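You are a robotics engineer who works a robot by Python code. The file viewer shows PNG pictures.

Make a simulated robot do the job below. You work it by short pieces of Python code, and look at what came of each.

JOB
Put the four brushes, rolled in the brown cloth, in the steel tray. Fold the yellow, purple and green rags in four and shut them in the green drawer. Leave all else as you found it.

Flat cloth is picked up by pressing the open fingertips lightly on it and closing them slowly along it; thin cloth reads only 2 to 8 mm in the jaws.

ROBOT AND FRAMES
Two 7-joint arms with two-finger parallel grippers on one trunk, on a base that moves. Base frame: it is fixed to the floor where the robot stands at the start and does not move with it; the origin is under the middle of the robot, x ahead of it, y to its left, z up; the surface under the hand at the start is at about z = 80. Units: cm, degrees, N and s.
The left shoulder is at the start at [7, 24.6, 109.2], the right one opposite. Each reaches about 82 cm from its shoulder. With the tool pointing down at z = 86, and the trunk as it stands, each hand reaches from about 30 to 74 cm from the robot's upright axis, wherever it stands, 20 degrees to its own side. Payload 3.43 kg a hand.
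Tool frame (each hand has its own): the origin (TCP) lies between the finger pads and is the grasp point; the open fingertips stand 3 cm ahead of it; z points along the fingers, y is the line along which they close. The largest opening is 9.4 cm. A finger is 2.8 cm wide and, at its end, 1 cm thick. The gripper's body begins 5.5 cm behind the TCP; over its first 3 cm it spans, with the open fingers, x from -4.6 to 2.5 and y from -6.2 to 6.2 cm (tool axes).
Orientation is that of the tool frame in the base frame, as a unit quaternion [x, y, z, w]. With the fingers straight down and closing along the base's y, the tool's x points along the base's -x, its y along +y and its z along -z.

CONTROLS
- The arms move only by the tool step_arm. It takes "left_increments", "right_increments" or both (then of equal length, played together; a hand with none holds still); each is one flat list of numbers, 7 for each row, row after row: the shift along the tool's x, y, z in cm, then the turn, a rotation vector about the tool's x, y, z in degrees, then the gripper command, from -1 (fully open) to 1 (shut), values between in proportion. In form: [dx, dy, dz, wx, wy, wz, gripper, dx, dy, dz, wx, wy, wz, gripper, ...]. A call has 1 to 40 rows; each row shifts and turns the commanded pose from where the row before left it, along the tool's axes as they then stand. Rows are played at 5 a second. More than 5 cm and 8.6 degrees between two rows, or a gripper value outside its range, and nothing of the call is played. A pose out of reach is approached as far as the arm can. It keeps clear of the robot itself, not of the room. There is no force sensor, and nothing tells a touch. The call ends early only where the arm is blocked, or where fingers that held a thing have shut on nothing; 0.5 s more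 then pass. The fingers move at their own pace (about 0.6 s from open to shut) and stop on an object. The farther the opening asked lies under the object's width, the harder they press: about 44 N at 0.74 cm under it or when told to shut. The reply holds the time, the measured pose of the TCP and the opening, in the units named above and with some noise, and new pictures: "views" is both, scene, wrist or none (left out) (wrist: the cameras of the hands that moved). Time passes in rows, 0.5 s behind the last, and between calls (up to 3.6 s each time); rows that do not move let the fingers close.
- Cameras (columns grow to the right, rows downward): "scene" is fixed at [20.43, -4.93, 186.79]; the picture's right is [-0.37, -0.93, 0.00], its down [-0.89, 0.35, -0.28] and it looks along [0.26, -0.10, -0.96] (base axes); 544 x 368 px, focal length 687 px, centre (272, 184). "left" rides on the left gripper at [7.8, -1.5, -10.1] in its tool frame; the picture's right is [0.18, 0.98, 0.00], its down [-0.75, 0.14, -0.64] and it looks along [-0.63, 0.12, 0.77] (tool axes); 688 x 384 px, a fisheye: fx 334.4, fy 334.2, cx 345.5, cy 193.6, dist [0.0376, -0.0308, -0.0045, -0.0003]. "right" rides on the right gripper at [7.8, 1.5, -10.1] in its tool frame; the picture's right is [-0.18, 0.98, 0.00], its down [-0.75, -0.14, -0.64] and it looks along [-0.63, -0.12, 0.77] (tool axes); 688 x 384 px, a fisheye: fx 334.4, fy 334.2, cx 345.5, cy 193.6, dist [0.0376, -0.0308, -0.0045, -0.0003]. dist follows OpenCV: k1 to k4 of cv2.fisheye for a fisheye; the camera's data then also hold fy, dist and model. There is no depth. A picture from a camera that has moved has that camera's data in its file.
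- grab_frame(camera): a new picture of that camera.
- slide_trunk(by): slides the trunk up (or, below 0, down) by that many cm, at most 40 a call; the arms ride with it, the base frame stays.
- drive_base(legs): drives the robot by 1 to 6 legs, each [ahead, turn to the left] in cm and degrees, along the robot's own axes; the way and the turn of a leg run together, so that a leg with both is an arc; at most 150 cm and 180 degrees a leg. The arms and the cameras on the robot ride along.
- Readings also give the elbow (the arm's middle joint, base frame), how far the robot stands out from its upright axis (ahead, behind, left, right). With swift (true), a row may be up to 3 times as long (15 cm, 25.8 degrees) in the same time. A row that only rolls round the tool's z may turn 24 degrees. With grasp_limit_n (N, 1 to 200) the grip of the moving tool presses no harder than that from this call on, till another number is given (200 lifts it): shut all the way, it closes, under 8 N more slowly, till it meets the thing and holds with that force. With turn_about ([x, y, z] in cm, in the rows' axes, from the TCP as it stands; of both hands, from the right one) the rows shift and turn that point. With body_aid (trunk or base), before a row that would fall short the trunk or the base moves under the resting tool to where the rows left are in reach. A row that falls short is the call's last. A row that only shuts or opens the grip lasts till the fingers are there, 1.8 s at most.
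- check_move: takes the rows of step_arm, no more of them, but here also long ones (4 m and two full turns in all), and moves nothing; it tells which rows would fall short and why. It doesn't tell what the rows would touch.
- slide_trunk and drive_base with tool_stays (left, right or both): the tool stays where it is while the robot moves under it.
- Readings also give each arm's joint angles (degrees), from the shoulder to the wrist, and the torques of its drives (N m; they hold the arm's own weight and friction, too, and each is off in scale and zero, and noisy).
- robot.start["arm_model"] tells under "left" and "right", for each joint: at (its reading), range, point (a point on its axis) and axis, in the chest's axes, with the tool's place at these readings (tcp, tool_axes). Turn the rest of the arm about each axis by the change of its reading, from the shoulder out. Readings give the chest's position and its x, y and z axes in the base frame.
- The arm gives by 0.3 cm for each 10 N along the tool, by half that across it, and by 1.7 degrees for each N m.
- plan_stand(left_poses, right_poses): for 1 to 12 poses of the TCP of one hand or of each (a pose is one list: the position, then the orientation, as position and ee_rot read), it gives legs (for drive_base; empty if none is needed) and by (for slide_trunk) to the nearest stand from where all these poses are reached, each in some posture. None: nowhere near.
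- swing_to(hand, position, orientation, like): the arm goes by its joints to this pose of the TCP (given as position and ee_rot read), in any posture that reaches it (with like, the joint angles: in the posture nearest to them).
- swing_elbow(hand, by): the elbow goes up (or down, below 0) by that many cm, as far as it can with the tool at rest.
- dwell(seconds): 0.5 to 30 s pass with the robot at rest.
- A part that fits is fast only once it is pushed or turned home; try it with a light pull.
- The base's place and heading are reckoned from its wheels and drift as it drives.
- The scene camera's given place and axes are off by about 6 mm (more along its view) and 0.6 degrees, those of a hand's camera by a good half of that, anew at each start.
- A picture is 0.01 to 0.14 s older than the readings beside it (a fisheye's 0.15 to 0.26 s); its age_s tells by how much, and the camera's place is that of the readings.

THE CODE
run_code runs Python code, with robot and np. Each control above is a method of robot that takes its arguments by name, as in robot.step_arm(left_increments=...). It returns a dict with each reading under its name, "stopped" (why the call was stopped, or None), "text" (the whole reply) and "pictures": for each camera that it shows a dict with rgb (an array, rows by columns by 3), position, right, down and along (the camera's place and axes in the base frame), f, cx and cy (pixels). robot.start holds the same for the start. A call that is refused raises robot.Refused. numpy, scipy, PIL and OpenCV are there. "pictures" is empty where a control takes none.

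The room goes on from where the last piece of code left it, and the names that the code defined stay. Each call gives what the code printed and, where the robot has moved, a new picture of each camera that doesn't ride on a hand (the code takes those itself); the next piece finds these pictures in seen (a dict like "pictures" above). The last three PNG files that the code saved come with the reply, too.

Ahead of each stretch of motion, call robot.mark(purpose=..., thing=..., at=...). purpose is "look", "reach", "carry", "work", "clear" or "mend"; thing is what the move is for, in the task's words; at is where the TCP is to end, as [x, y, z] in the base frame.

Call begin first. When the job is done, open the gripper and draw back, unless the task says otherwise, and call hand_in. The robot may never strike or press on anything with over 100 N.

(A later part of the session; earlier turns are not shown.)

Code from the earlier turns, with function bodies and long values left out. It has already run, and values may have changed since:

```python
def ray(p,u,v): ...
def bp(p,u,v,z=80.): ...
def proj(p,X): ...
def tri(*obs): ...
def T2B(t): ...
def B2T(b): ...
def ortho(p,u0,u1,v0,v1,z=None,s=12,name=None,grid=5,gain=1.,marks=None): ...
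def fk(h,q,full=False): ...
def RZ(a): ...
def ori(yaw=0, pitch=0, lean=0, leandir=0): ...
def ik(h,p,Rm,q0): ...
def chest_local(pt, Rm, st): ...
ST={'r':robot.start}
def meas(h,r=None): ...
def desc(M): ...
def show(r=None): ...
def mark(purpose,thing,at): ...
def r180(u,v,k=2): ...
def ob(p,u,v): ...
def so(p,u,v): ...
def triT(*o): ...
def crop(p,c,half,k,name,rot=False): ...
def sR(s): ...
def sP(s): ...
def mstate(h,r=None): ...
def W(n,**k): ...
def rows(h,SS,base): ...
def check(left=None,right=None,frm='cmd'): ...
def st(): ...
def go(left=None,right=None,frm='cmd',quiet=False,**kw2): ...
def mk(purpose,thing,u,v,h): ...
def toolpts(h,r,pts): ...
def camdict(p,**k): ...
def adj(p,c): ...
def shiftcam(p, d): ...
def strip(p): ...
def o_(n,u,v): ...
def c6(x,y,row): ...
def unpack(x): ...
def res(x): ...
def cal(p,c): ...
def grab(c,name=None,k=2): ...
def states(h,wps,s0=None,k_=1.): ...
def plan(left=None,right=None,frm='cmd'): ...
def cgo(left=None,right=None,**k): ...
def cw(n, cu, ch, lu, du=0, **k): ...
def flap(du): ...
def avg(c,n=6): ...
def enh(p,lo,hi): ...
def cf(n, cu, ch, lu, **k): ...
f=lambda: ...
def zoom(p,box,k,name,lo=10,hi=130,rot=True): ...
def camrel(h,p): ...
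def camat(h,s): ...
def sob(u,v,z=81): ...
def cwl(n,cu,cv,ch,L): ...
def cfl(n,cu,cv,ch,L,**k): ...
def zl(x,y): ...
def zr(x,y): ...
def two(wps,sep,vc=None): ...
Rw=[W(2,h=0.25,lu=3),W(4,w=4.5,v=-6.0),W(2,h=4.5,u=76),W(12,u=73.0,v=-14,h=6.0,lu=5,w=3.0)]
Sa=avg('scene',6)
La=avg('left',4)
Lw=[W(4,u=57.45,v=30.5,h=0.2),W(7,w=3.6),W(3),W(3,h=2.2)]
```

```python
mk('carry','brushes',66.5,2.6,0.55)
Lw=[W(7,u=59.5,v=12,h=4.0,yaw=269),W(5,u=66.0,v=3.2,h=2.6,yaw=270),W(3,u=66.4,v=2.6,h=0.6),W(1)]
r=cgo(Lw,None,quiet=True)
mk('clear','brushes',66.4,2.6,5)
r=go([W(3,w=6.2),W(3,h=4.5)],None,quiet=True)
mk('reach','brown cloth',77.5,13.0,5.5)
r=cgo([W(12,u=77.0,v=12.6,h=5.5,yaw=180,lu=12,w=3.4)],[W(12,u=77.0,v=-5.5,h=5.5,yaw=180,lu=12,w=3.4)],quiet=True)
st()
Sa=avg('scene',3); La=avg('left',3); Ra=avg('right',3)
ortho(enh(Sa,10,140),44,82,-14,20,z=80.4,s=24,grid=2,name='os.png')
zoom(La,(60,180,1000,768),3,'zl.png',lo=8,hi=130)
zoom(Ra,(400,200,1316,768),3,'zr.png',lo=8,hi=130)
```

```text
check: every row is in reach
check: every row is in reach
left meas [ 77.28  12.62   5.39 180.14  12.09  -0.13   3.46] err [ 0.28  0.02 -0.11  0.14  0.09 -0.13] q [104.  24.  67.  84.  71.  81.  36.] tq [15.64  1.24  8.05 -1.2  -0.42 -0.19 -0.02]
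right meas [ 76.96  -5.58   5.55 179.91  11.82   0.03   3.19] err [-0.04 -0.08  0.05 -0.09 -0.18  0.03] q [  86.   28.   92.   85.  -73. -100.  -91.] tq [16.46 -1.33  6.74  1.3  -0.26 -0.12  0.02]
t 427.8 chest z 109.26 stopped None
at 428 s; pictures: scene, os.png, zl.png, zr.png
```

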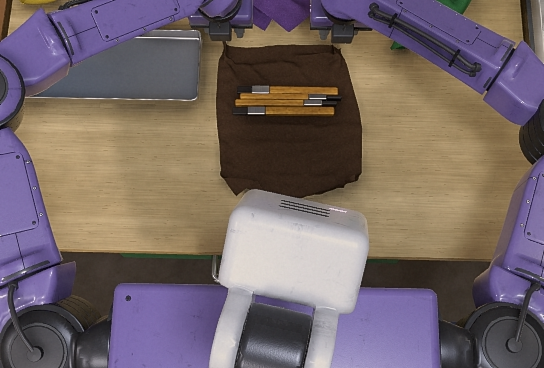

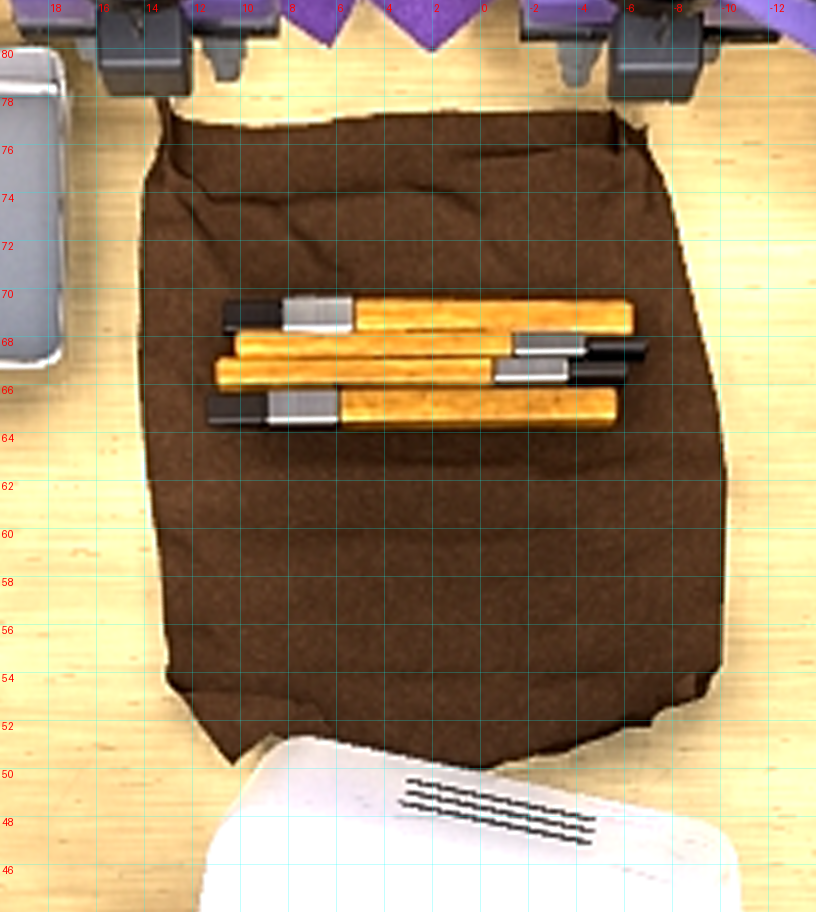

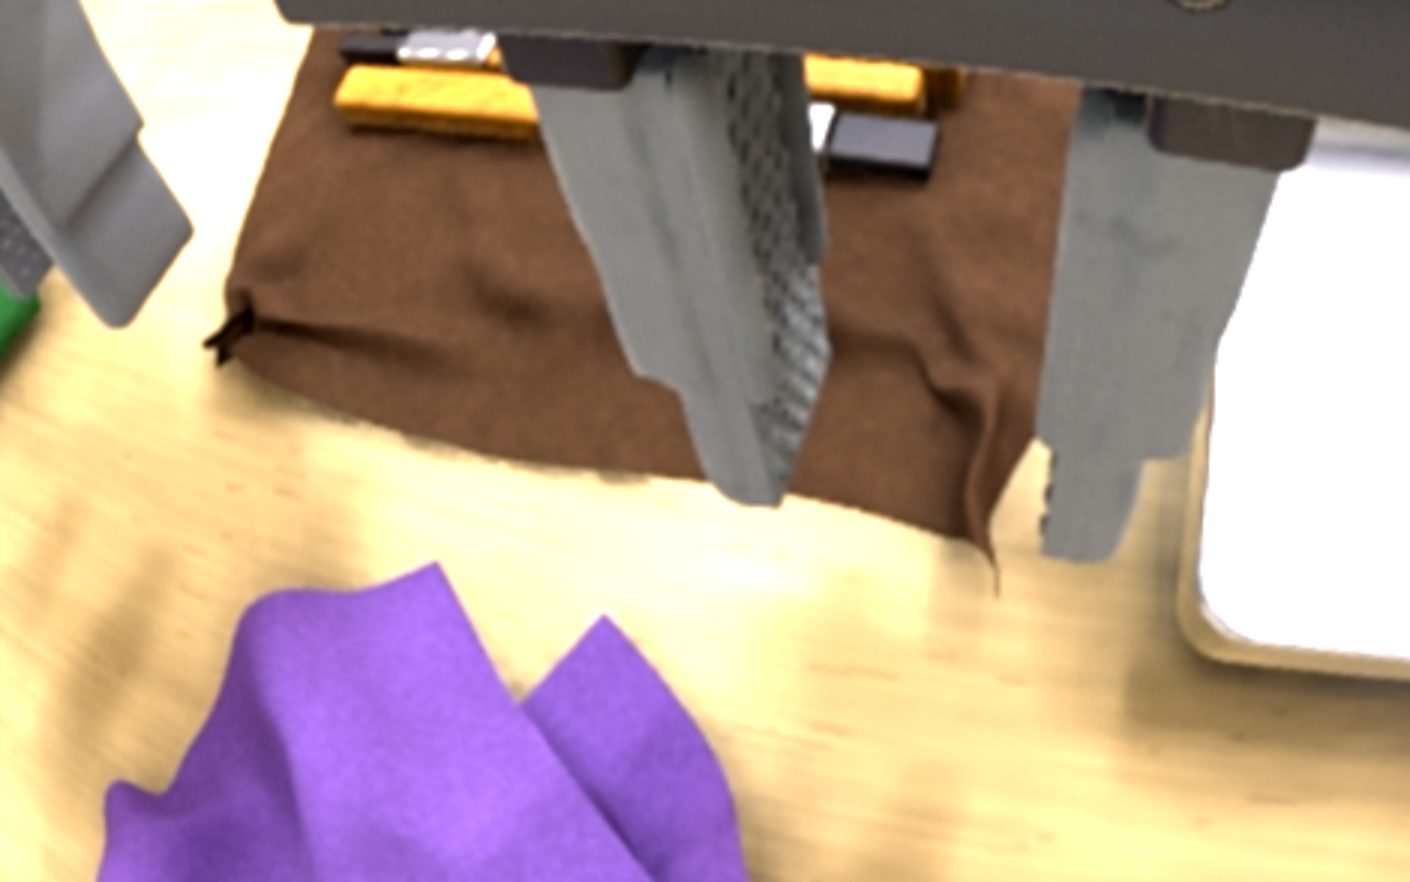

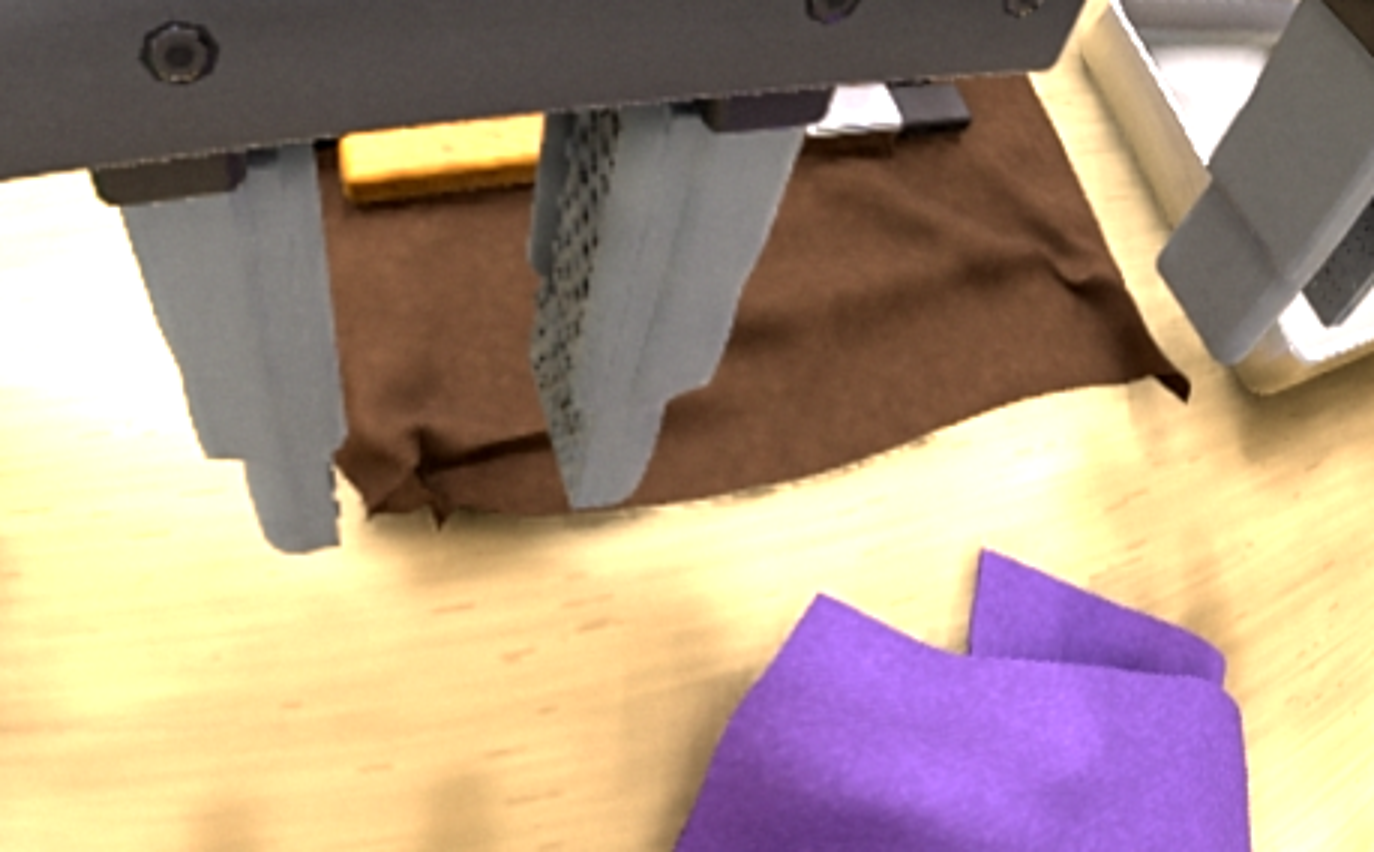

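```python
def zl(x,y): return ob(La,60+x/1.5,180+y/1.5)
def zr(x,y): return ob(Ra,400+x/1.5,200+y/1.5)
for nm,a,b in [('Ltip',(997,597),(1188,402)),('Lbase',(968,540),(1150,378)),('R1',(205,347),(365,518)),('R2',(222,365),(440,528)),('b1 R top',(335,103),(343,185)),('b1 L top',(932,168),(970,118))]:
    print(nm,triT(zl(*a),zr(*b)))
print(cw(1,60,1,45),cf(1,60,1,45),cw(1,60,1,-20))
```

```text
Ltip (array([78.49, 13.96, 81.18]), [0.13, 0.13])
Lbase (array([77.47, 13.24, 80.86]), [0.17, 0.17])
R1 (array([76.7 , -6.8 , 80.43]), [0.11, 0.11])
R2 (array([77.2 , -5.4 , 80.88]), [0.15, 0.15])
b1 R top (array([68.99, -6.14, 80.75]), [0.11, 0.11])
b1 L top (array([69.22, 11.03, 80.9 ]), [0.08, 0.08])
(1, {'u': np.float64(60.989949493661165), 'h': np.float64(1.9899494936611664), 'lu': 45}) (1, {'u': np.float64(59.010050506338835), 'h': np.float64(1.9899494936611664), 'lu': 45}) (1, {'u': np.float64(61.31556966910027), 'h': np.float64(1.4788282006559361), 'lu': -20})
at 428 s; pictures: none, as the robot has not moved
```

```python
def nc(n,cu,ch,lu,**k):
    a=np.radians(lu); return dict(n=n,u=cu+1.4*np.cos(a),h=ch+1.4*np.sin(a),lu=lu,**k)
def mkw(lst): 
    out=[]
    for d in lst:
        d=dict(d); n=d.pop('n'); out.append(W(n,**d))
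    return out
mk('reach','brown cloth',77.5,13.3,0.0)
Lw=mkw([nc(4,76.0,0.0,0,v=13.2,w=3.0),dict(n=5,w=0),dict(n=1)])
Rw=mkw([nc(4,75.75,0.0,0,v=-5.8,w=3.0),dict(n=5,w=0),dict(n=1)])
r=cgo(Lw,Rw,quiet=True,grasp_limit_n=15)
print(ST['r']['text'][:0]); st()
mk('work','brown cloth',64.3,13.0,3.2)
arc=[(3,74.5,3.8,12),(3,70.5,6.3,28),(3,66.5,5.2,43),(3,63.7,2.3,55)]
Lw=mkw([nc(n,cu,ch,lu,v=13.0) for n,cu,ch,lu in arc]); Rw=mkw([nc(n,cu-0.3,ch,lu,v=-5.8) for n,cu,ch,lu in arc])
r=cgo(Lw,Rw,quiet=True)
st()
grab('left','l.png'); grab('right','r.png')
```

```text
check: every row is in reach

left meas [ 77.61  13.2    0.08 180.16  -0.2   -0.16   0.19] err [ 0.21  0.    0.08  0.16 -0.2  -0.16] q [96. 18. 66. 67. 80. 86. 21.] tq [14.97  2.14  6.31 -0.98 -0.4   0.05 -0.01]
right meas [ 77.02  -5.84   0.08 179.92   0.2    0.16   0.22] err [-0.13 -0.04  0.08 -0.08  0.2   0.16] q [  81.   21.   91.   69.  -65. -103. -100.] tq [16.86  0.26  5.97  1.11 -0.27 -0.41 -0.03]
t 432.9 chest z 109.31 stopped None
check: every row is in reach
left meas [ 64.76  13.02   3.4  179.89  54.76   0.15   0.19] err [ 0.25  0.02 -0.05 -0.11 -0.24  0.15] q [110.  27.  46. 135.  -4.  96.  99.] tq [10.3   0.09  5.74 -0.05 -0.81  0.18  0.  ]
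right meas [ 64.16  -5.93   3.49 179.89  54.92  -0.17   0.22] err [-0.04 -0.13  0.04 -0.11 -0.08 -0.17] q [  76.   43.   74.  136. -135. -109.  -43.] tq [ 9.7  -0.75  4.98  3.12 -0.92 -0.8   0.02]
t 435.9 chest z 109.35 stopped None
at 436 s; pictures: scene, l.png, r.png
```

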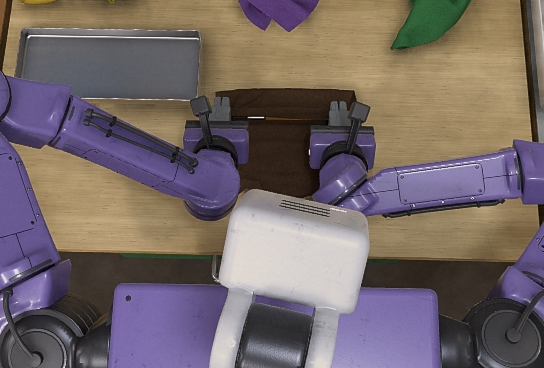

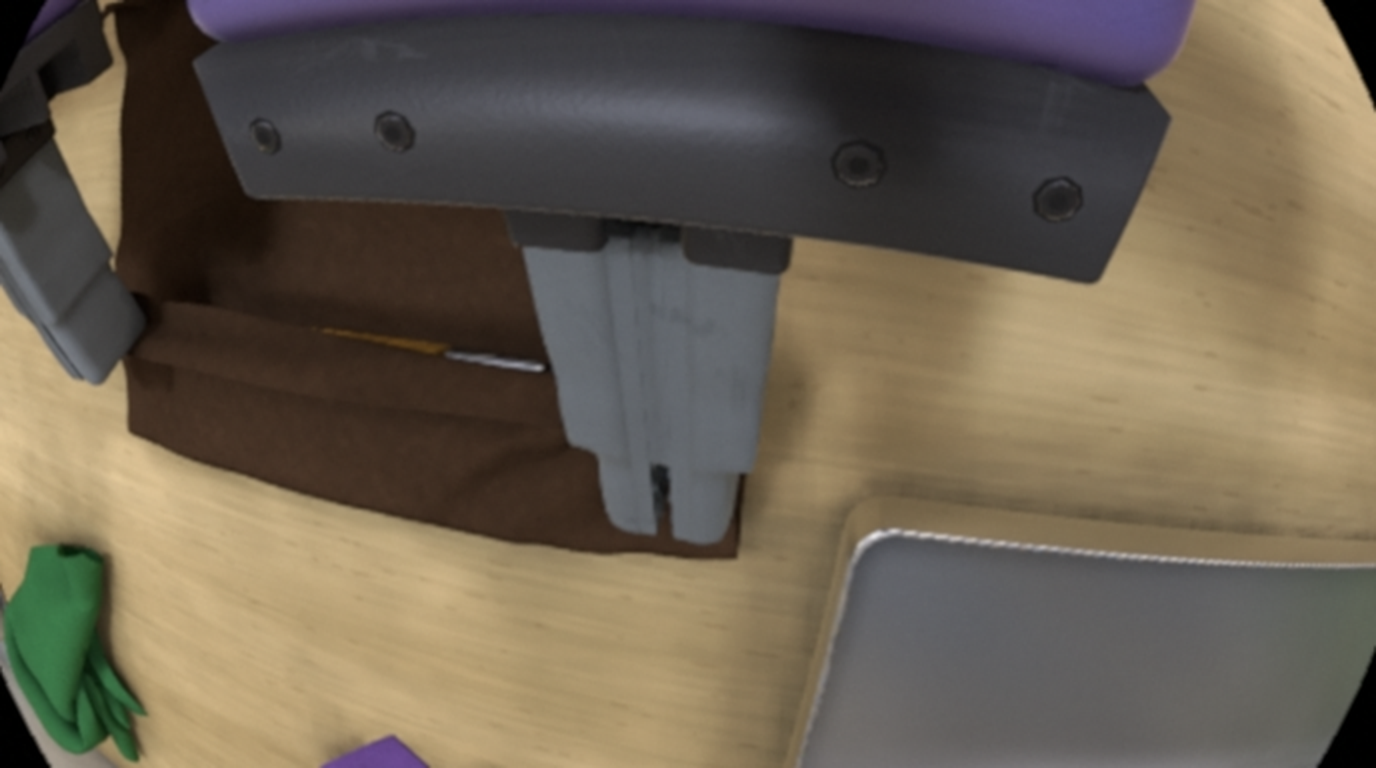

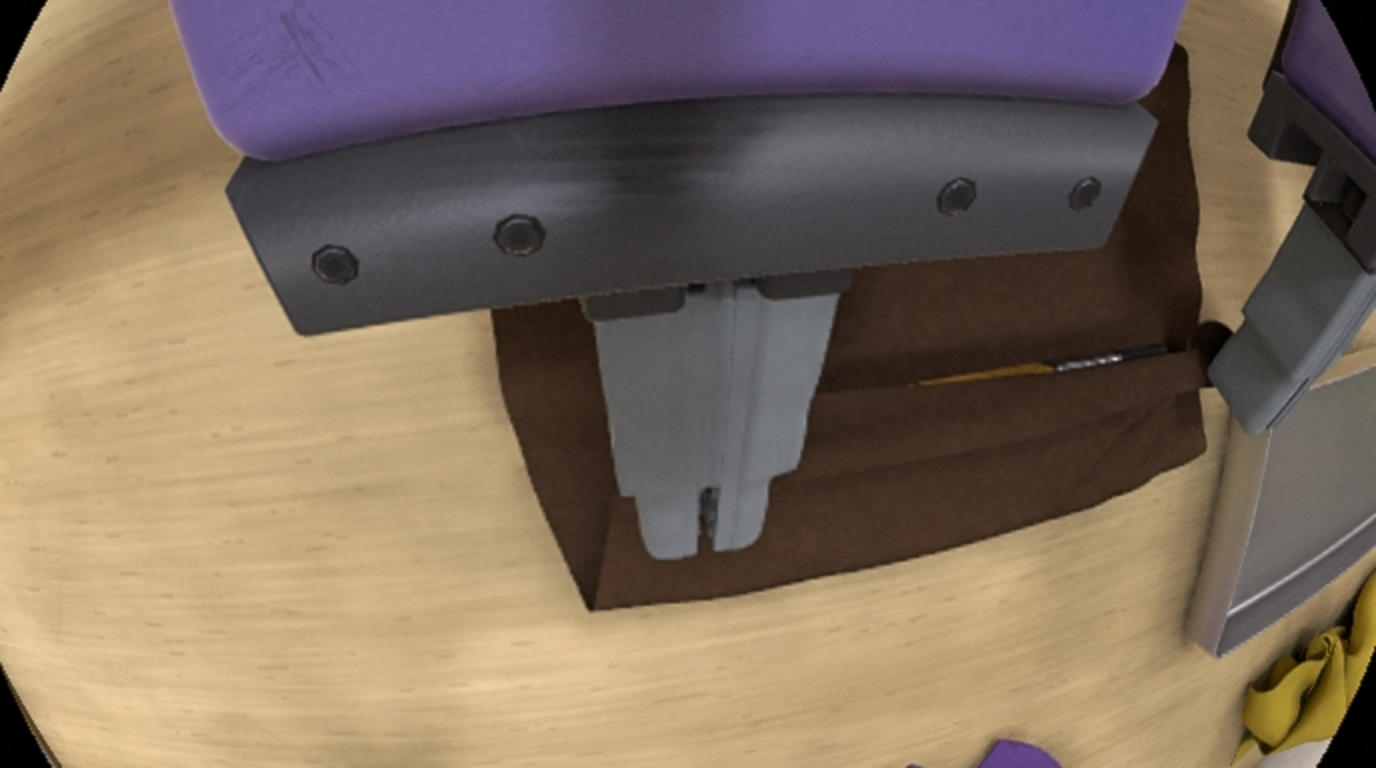

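```python
mk('work','brown cloth',51.0,10.5,5.0)
Lw=mkw([nc(2,63.0,1.6,56),dict(n=3,w=2.6),dict(n=3,u=60.0,h=4.2,lu=50),dict(n=9,u=52.5,v=10.5,h=6.0,lu=0,w=3.4)])
Rw=mkw([nc(2,62.9,1.7,56),dict(n=3,w=2.6),dict(n=3,u=60.0,h=4.2,lu=50),dict(n=9,u=52.5,v=-6.5,h=6.0,lu=0,w=3.4)])
r=cgo(Lw,Rw,quiet=True)
st()
Sa=avg('scene',3); La=avg('left',3); Ra=avg('right',3)
ortho(enh(Sa,10,140),44,82,-14,20,z=80.4,s=24,grid=2,name='os.png')
zoom(La,(60,180,1000,768),3,'zl.png',lo=8,hi=130)
zoom(Ra,(400,200,1316,768),3,'zr.png',lo=8,hi=130)
```

```text
check: every row is in reach
left meas [ 52.74  10.51   5.97 180.27   0.09   0.14   3.49] err [ 0.24  0.01 -0.03  0.27  0.09  0.14] q [105.  36.  74. 128.  68.  92.  62.] tq [10.24  0.2   7.31 -0.45 -0.18 -0.06 -0.01]
right meas [ 52.46  -6.61   6.07 180.03   0.14  -0.09   3.23] err [-0.04 -0.11  0.07  0.03  0.14 -0.09] q [  84.   46.   93.  132.  -57. -112.  -58.] tq [10.75 -1.07  5.56  1.08 -0.04 -0.21 -0.01]
t 440.4 chest z 109.35 stopped None
at 440 s; pictures: scene, os.png, zl.png, zr.png
```

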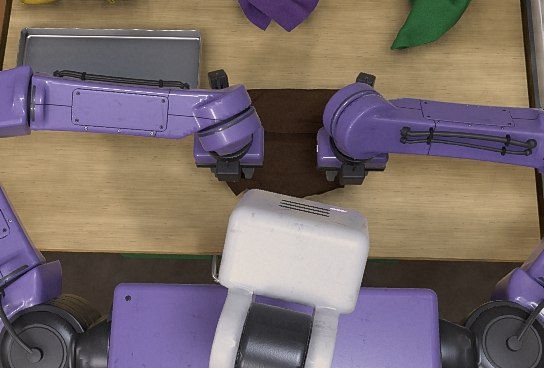

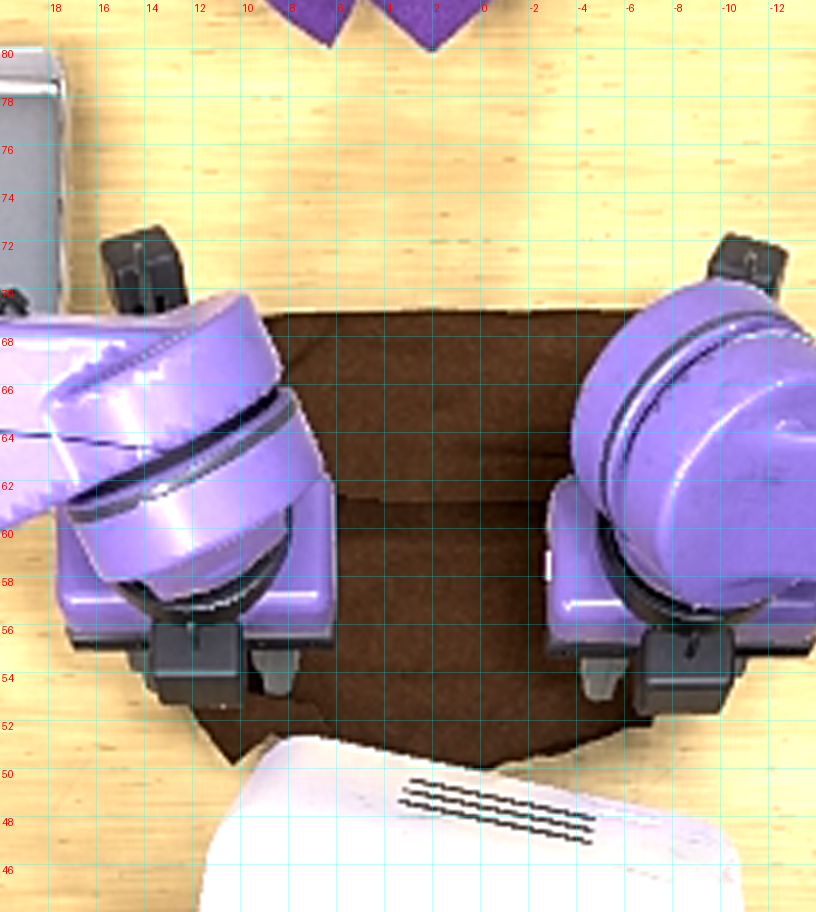

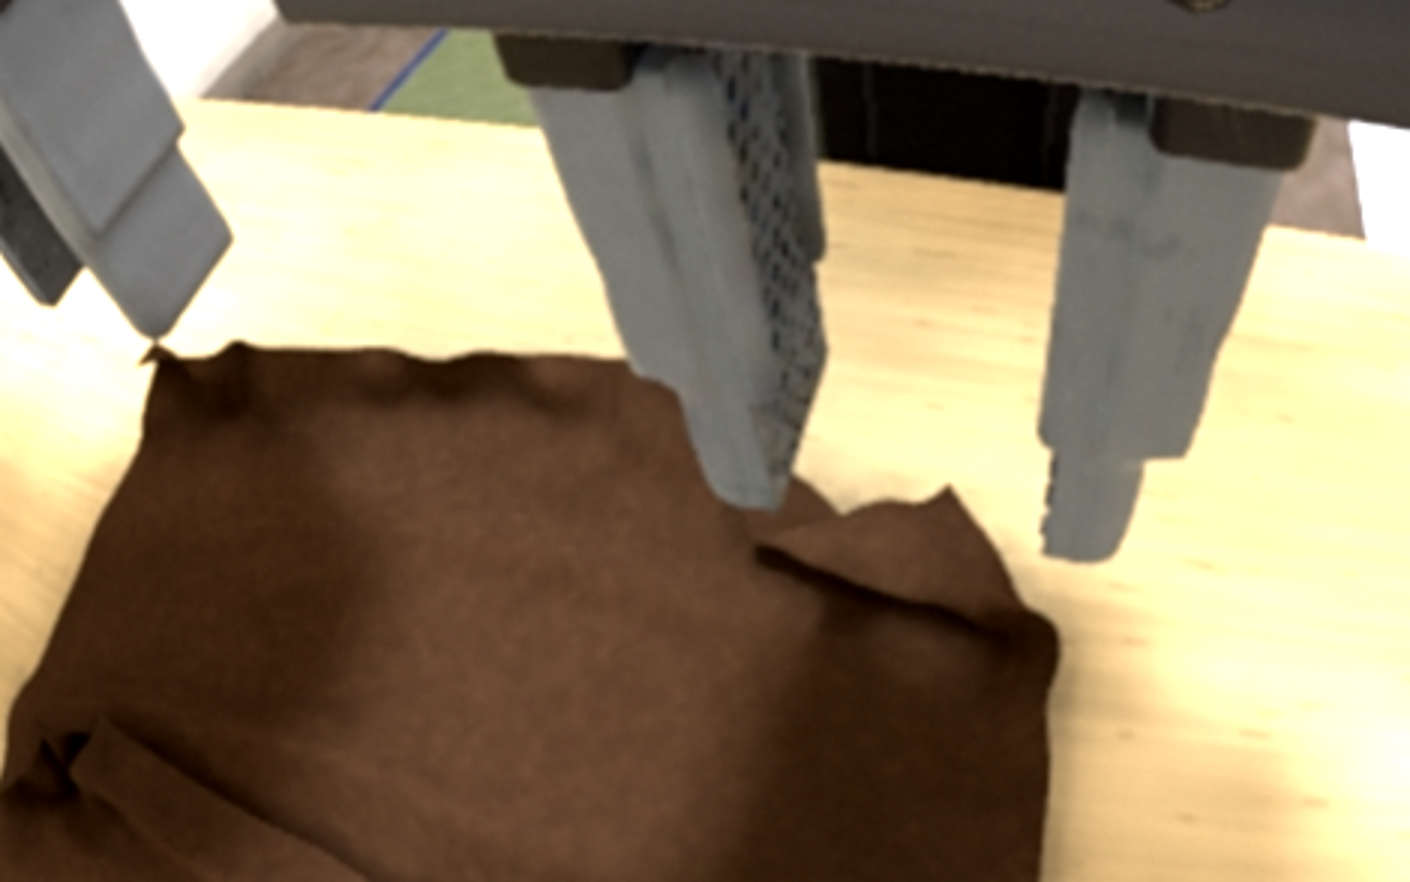

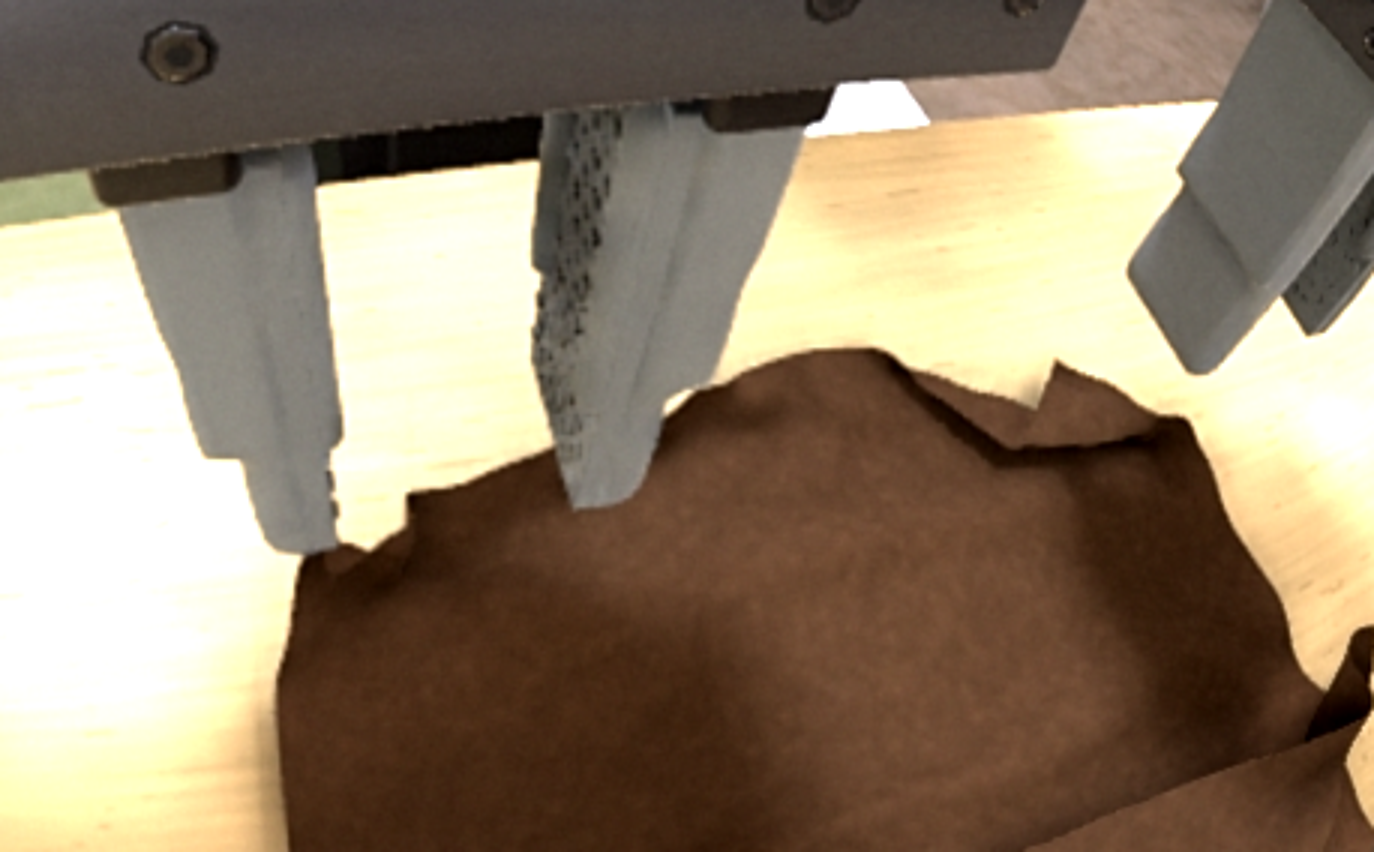

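```python
for nm,a,b in [('Lc',(948,487),(1057,362)),('Lsh',(1055,630),(1187,420)),('notch',(843,514),(1038,408)),('Rn',(238,343),(408,495)),('Rc',(155,345),(335,545)),('Fedge',(105,718),None)]:
    if b: print(nm,triT(zl(*a),zr(*b)))
print(triT(zl(1000,900-20),zr(1365,630)))
```

```text
Lc (array([50.3 , 10.44, 80.35]), [0.15, 0.15])
Lsh (array([53.32, 12.99, 81.09]), [0.14, 0.14])
notch (array([51.63,  8.58, 80.85]), [0.19, 0.19])
Rn (array([51.24, -6.96, 81.96]), [0.09, 0.09])
Rc (array([52.49, -8.49, 82.98]), [0.13, 0.13])
(array([59.58, 12.46, 84.01]), [1.33, 1.33])
at 440 s; pictures: none, as the robot has not moved
```

```python
def fc(n,cu,ch,lu,**k):
    a=np.radians(lu); return dict(n=n,u=cu-1.4*np.cos(a),h=ch-1.4*np.sin(a),lu=lu,**k)
mk('reach','brown cloth',50.7,10.6,0.0)
Lw=mkw([fc(2,52.1,3.5,0,v=10.6,w=3.6),fc(3,52.1,-0.1,0),dict(n=5,w=0),dict(n=1)])
Rw=mkw([fc(2,53.0,4.0,0,v=-7.6,w=4.0),fc(3,53.0,0.1,0),dict(n=5,w=0),dict(n=1)])
r=cgo(Lw,Rw,quiet=True,grasp_limit_n=15)
print([ST['r'][k] for k in ST['r'] if 'open' in k])
mk('work','brown cloth',70.8,10.6,2.5)
arc=[(3,54.3,4.8,0),(3,58.3,9.0,-5),(3,63.8,10.3,-12),(3,68.6,7.8,-18),(3,71.8,3.2,-24)]
Lw=mkw([fc(n,cu,ch,lu,v=10.8) for n,cu,ch,lu in arc]); Rw=mkw([fc(n,cu+(0.5 if cu<60 else -0.2),ch-0.3,lu,v=-7.6) for n,cu,ch,lu in arc])
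r=cgo(Lw,Rw,quiet=True)
st()
Sa=avg('scene',2)
ortho(enh(Sa,10,140),50,82,-14,20,z=81.4,s=24,grid=2,name='os.png')
grab('left','l.png'); grab('right','r.png')
```

```text
check: every row is in reach
[]
check: every row is in reach
left meas [ 70.75  10.88   3.75 180.03 -23.64  -0.06   0.17] err [ 0.23  0.08 -0.02  0.03  0.36 -0.06] q [ 97.  11.  66.  57.  87. 114.   4.] tq [16.12  0.68  6.59 -1.46  0.    0.16 -0.01]
right meas [ 70.29  -7.75   3.53 180.14 -23.67   0.03   0.17] err [-0.03 -0.15  0.06  0.14  0.33  0.03] q [  82.   20.   93.   64.  -32. -132.  -87.] tq [16.59 -0.89  5.96  1.64  0.15 -0.08 -0.03]
t 449.8 chest z 109.37 stopped None
at 450 s; pictures: scene, os.png, l.png, r.png
```

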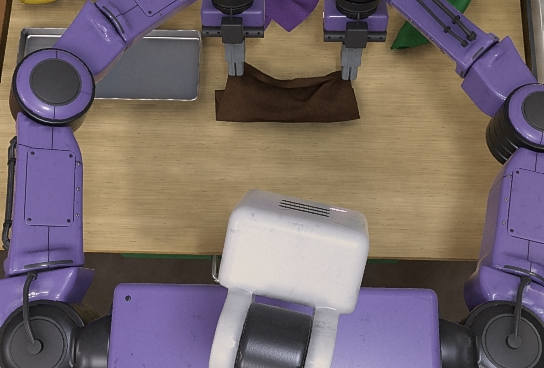

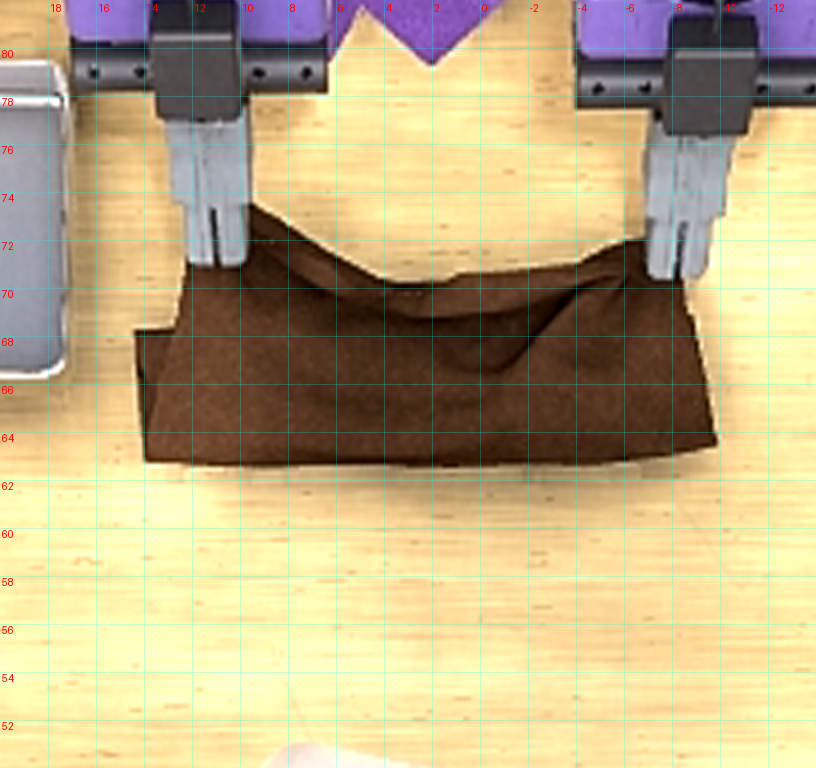

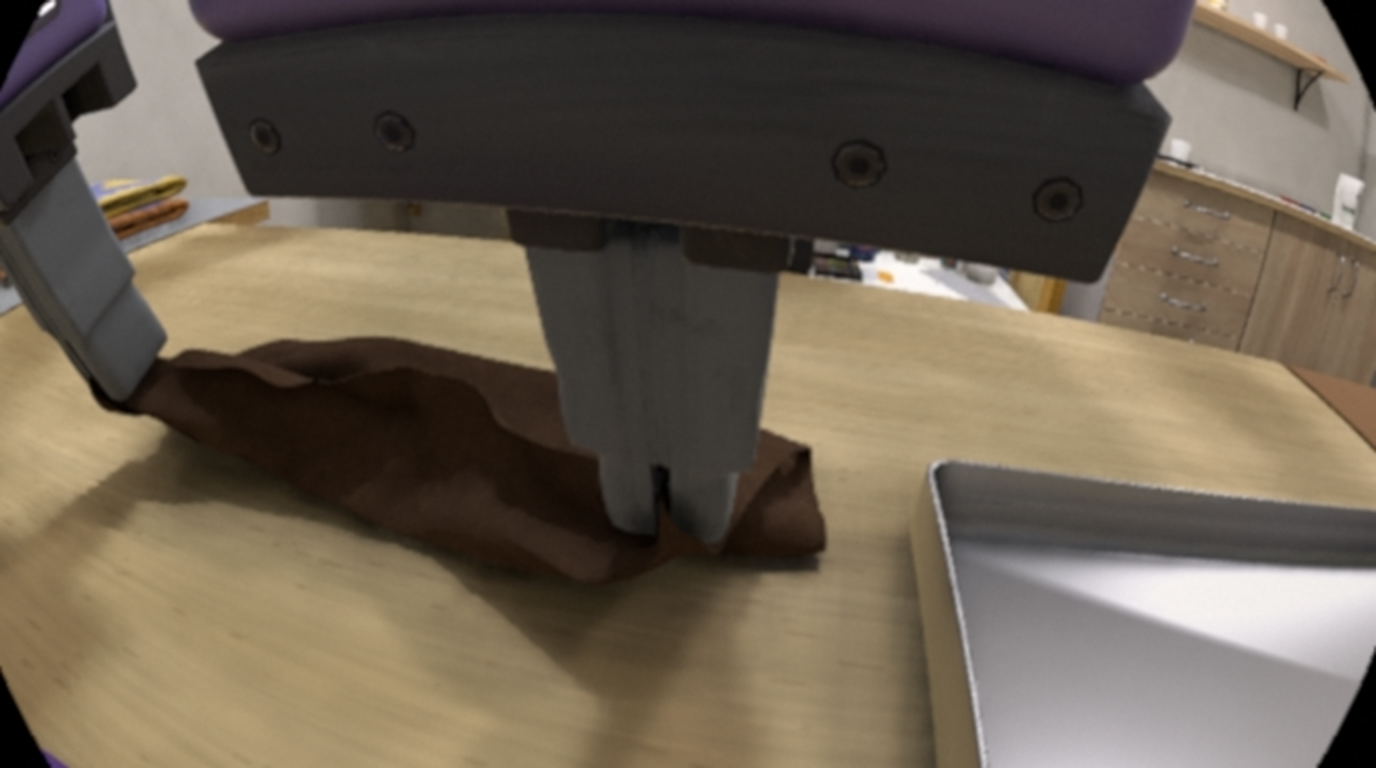

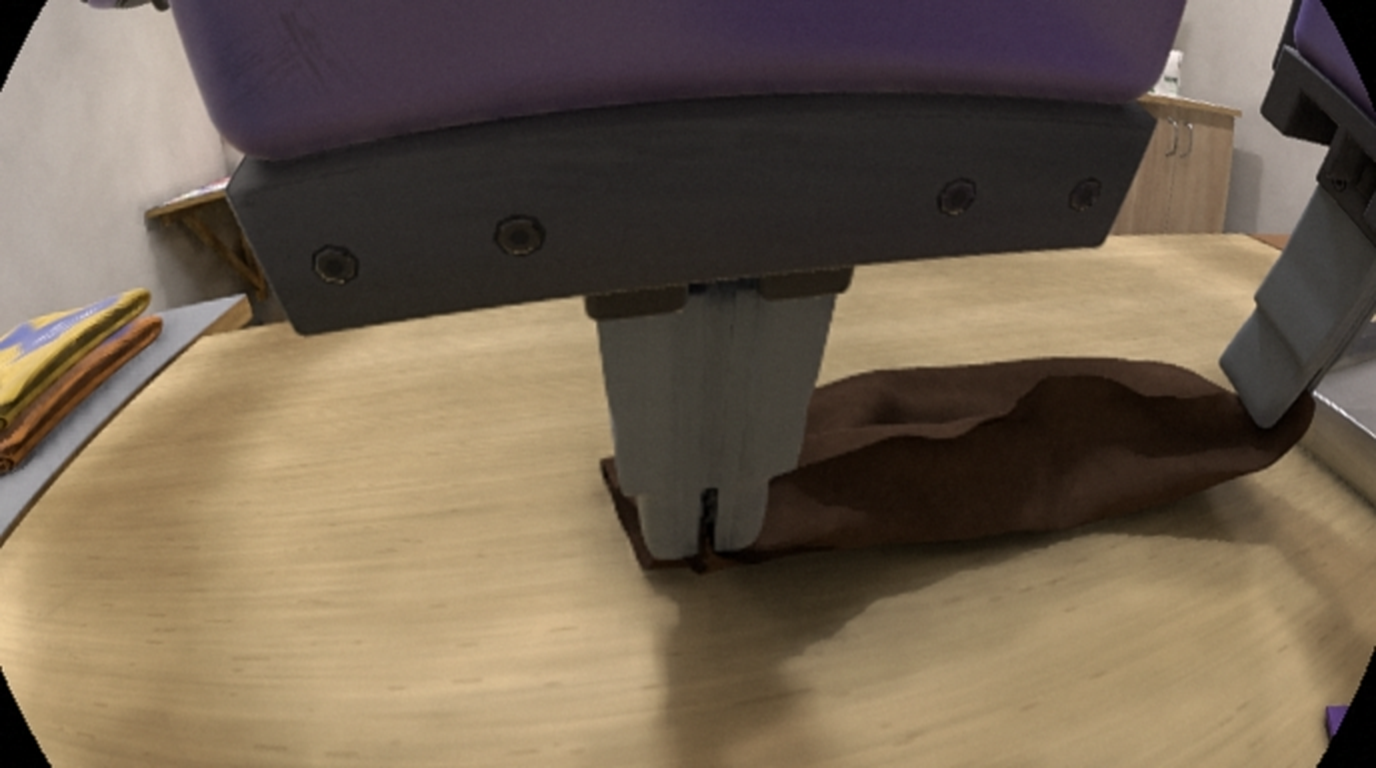

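```python
mk('work','brown cloth',76.5,10.0,1.0)
Lw=mkw([fc(3,73.2,0.7,-24),dict(n=3,w=3.0),dict(n=5,u=76.3,h=1.15,lu=-12),dict(n=3,u=77.0,h=6.0,lu=0)])
Rw=mkw([fc(3,72.6,0.7,-24),dict(n=3,w=3.0),dict(n=5,u=76.0,h=1.15,lu=-12),dict(n=3,u=76.5,h=6.0,v=-9,lu=0)])
r=cgo(Lw,Rw,quiet=True)
st()
Sa=avg('scene',2)
ortho(enh(Sa,10,140),56,82,-14,20,z=81.4,s=28,grid=2,name='os.png')
La=grab('left','l.png'); Ra=grab('right','r.png')
```

```text
check: every row is in reach
left meas [ 77.24  10.83   5.95 180.16   0.14  -0.09   2.98] err [ 0.24  0.03 -0.05  0.16  0.14 -0.09] q [101.  16.  70.  68.  79.  94.  20.] tq [16.47  1.34  7.45 -1.51 -0.17 -0.02 -0.02]
right meas [ 76.48  -9.08   6.08 180.03   0.22   0.05   2.98] err [-0.02 -0.08  0.08  0.03  0.22  0.05] q [  83.   28.   99.   76.  -60. -115.  -95.] tq [16.97 -0.31  6.31  1.99  0.04 -0.25  0.01]
t 453.6 chest z 109.27 stopped None
at 454 s; pictures: scene, os.png, l.png, r.png
```

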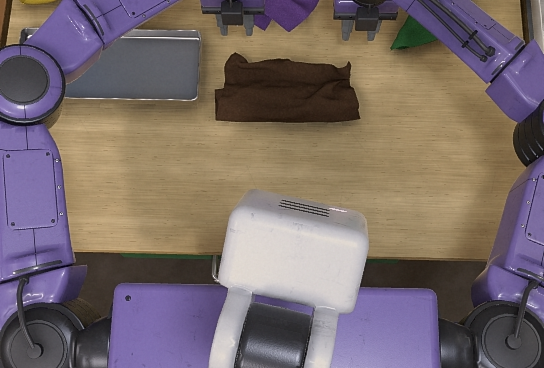

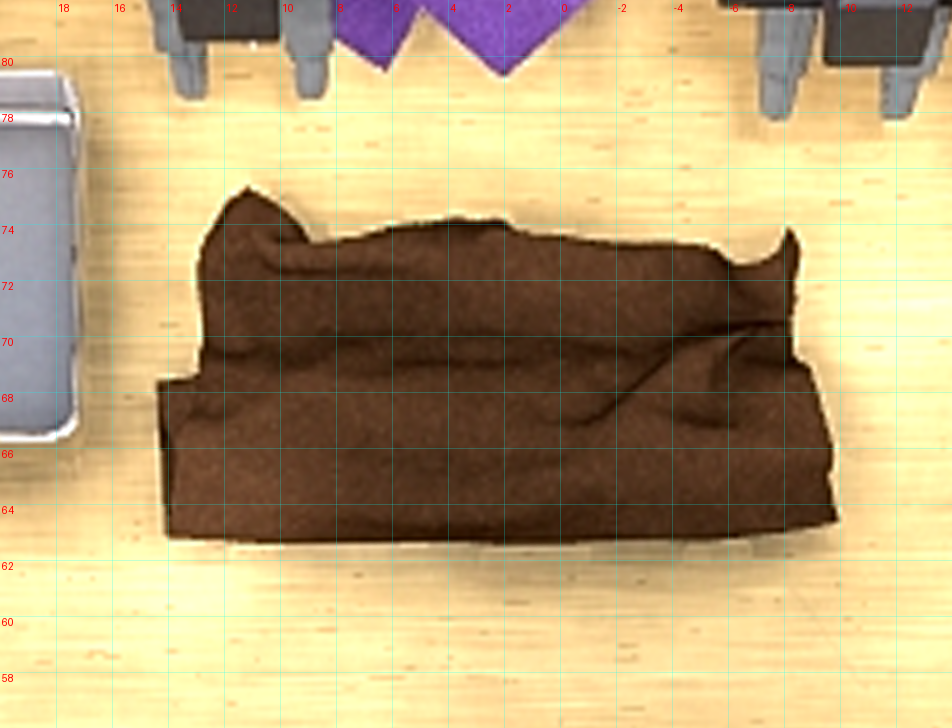

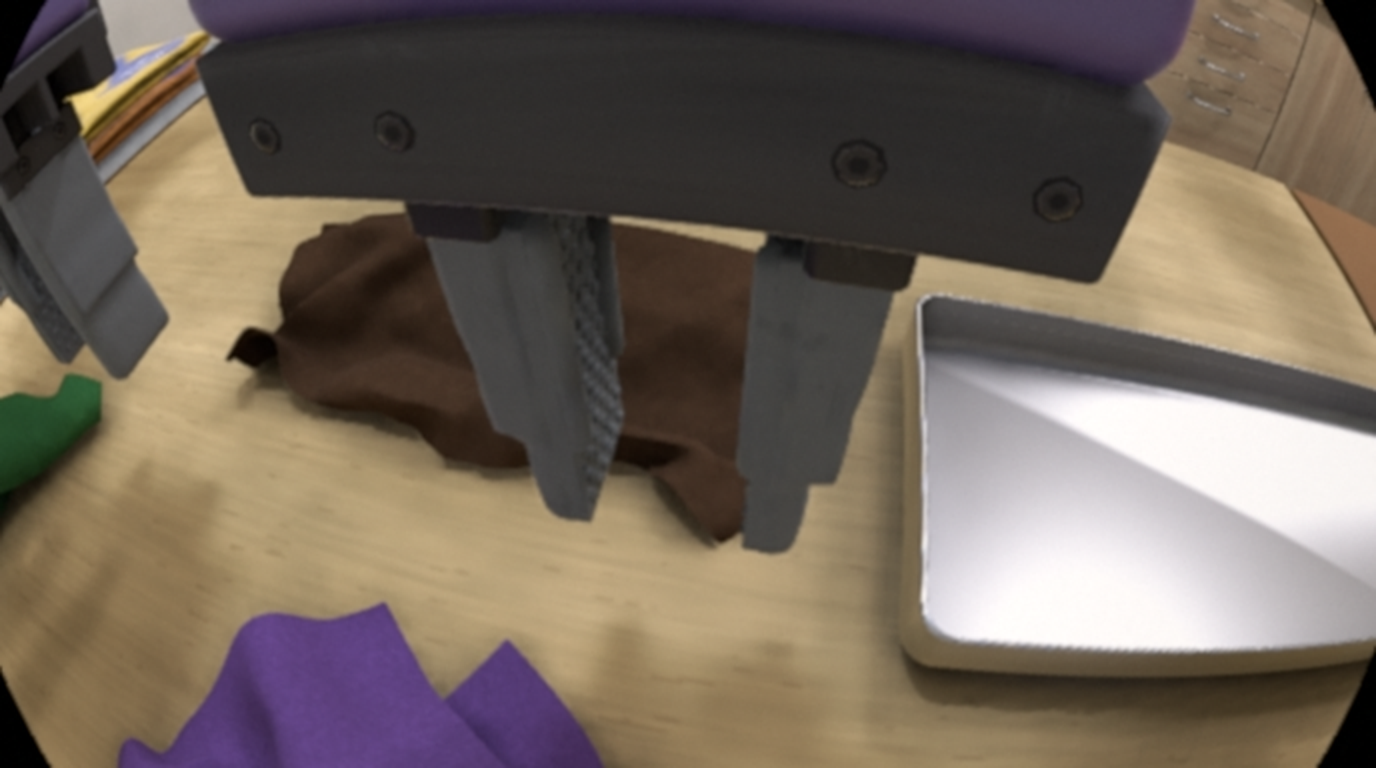

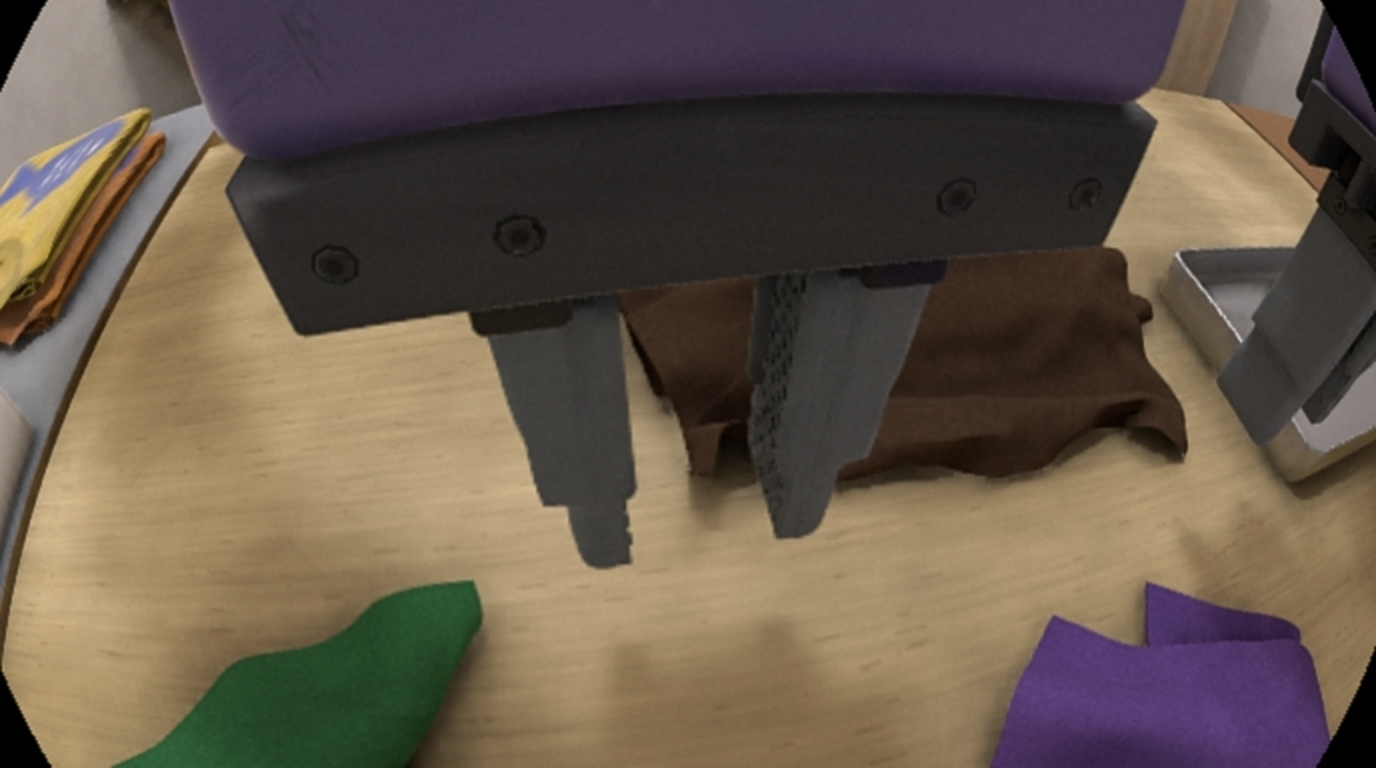

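```python
mk('reach','brushes rolled in the brown cloth',64.8,2.2,7.0)
Lw=[W(12,u=64.8,v=2.2,h=7.0,yaw=270,lu=0,w=5.5)]
Rw=[W(12,u=66.0,v=-14.0,h=3.5,yaw=90,lu=0,lv=38,w=8.0)]
r=cgo(Lw,Rw,quiet=True)
st()
La=avg('left',4); Ra=avg('right',6)
grab('left','l.png'); grab('right','r.png')
zoom(Ra,(480,300,920,640),6,'zr.png',lo=5,hi=110)
```

```text
check: every row is in reach
left meas [ 65.03   2.19   6.86 269.92  -0.06   0.32   5.48] err [ 0.23 -0.01 -0.14 -0.08 -0.06  0.32] q [100.  15.  78.  91.  70.  97. 135.] tq [13.28  0.96  8.68 -0.81 -0.14 -0.03  0.01]
right meas [ 65.92 -14.13   3.56  89.9    0.08  37.81   7.98] err [-0.08 -0.13  0.06 -0.1   0.08 -0.19] q [ 70.  66. 100. 106. -47. -73. -40.] tq [10.96  1.86  7.1   1.56  0.53  0.3  -0.05]
t 457.2 chest z 109.3 stopped None
at 457 s; pictures: scene, l.png, r.png, zr.png
```

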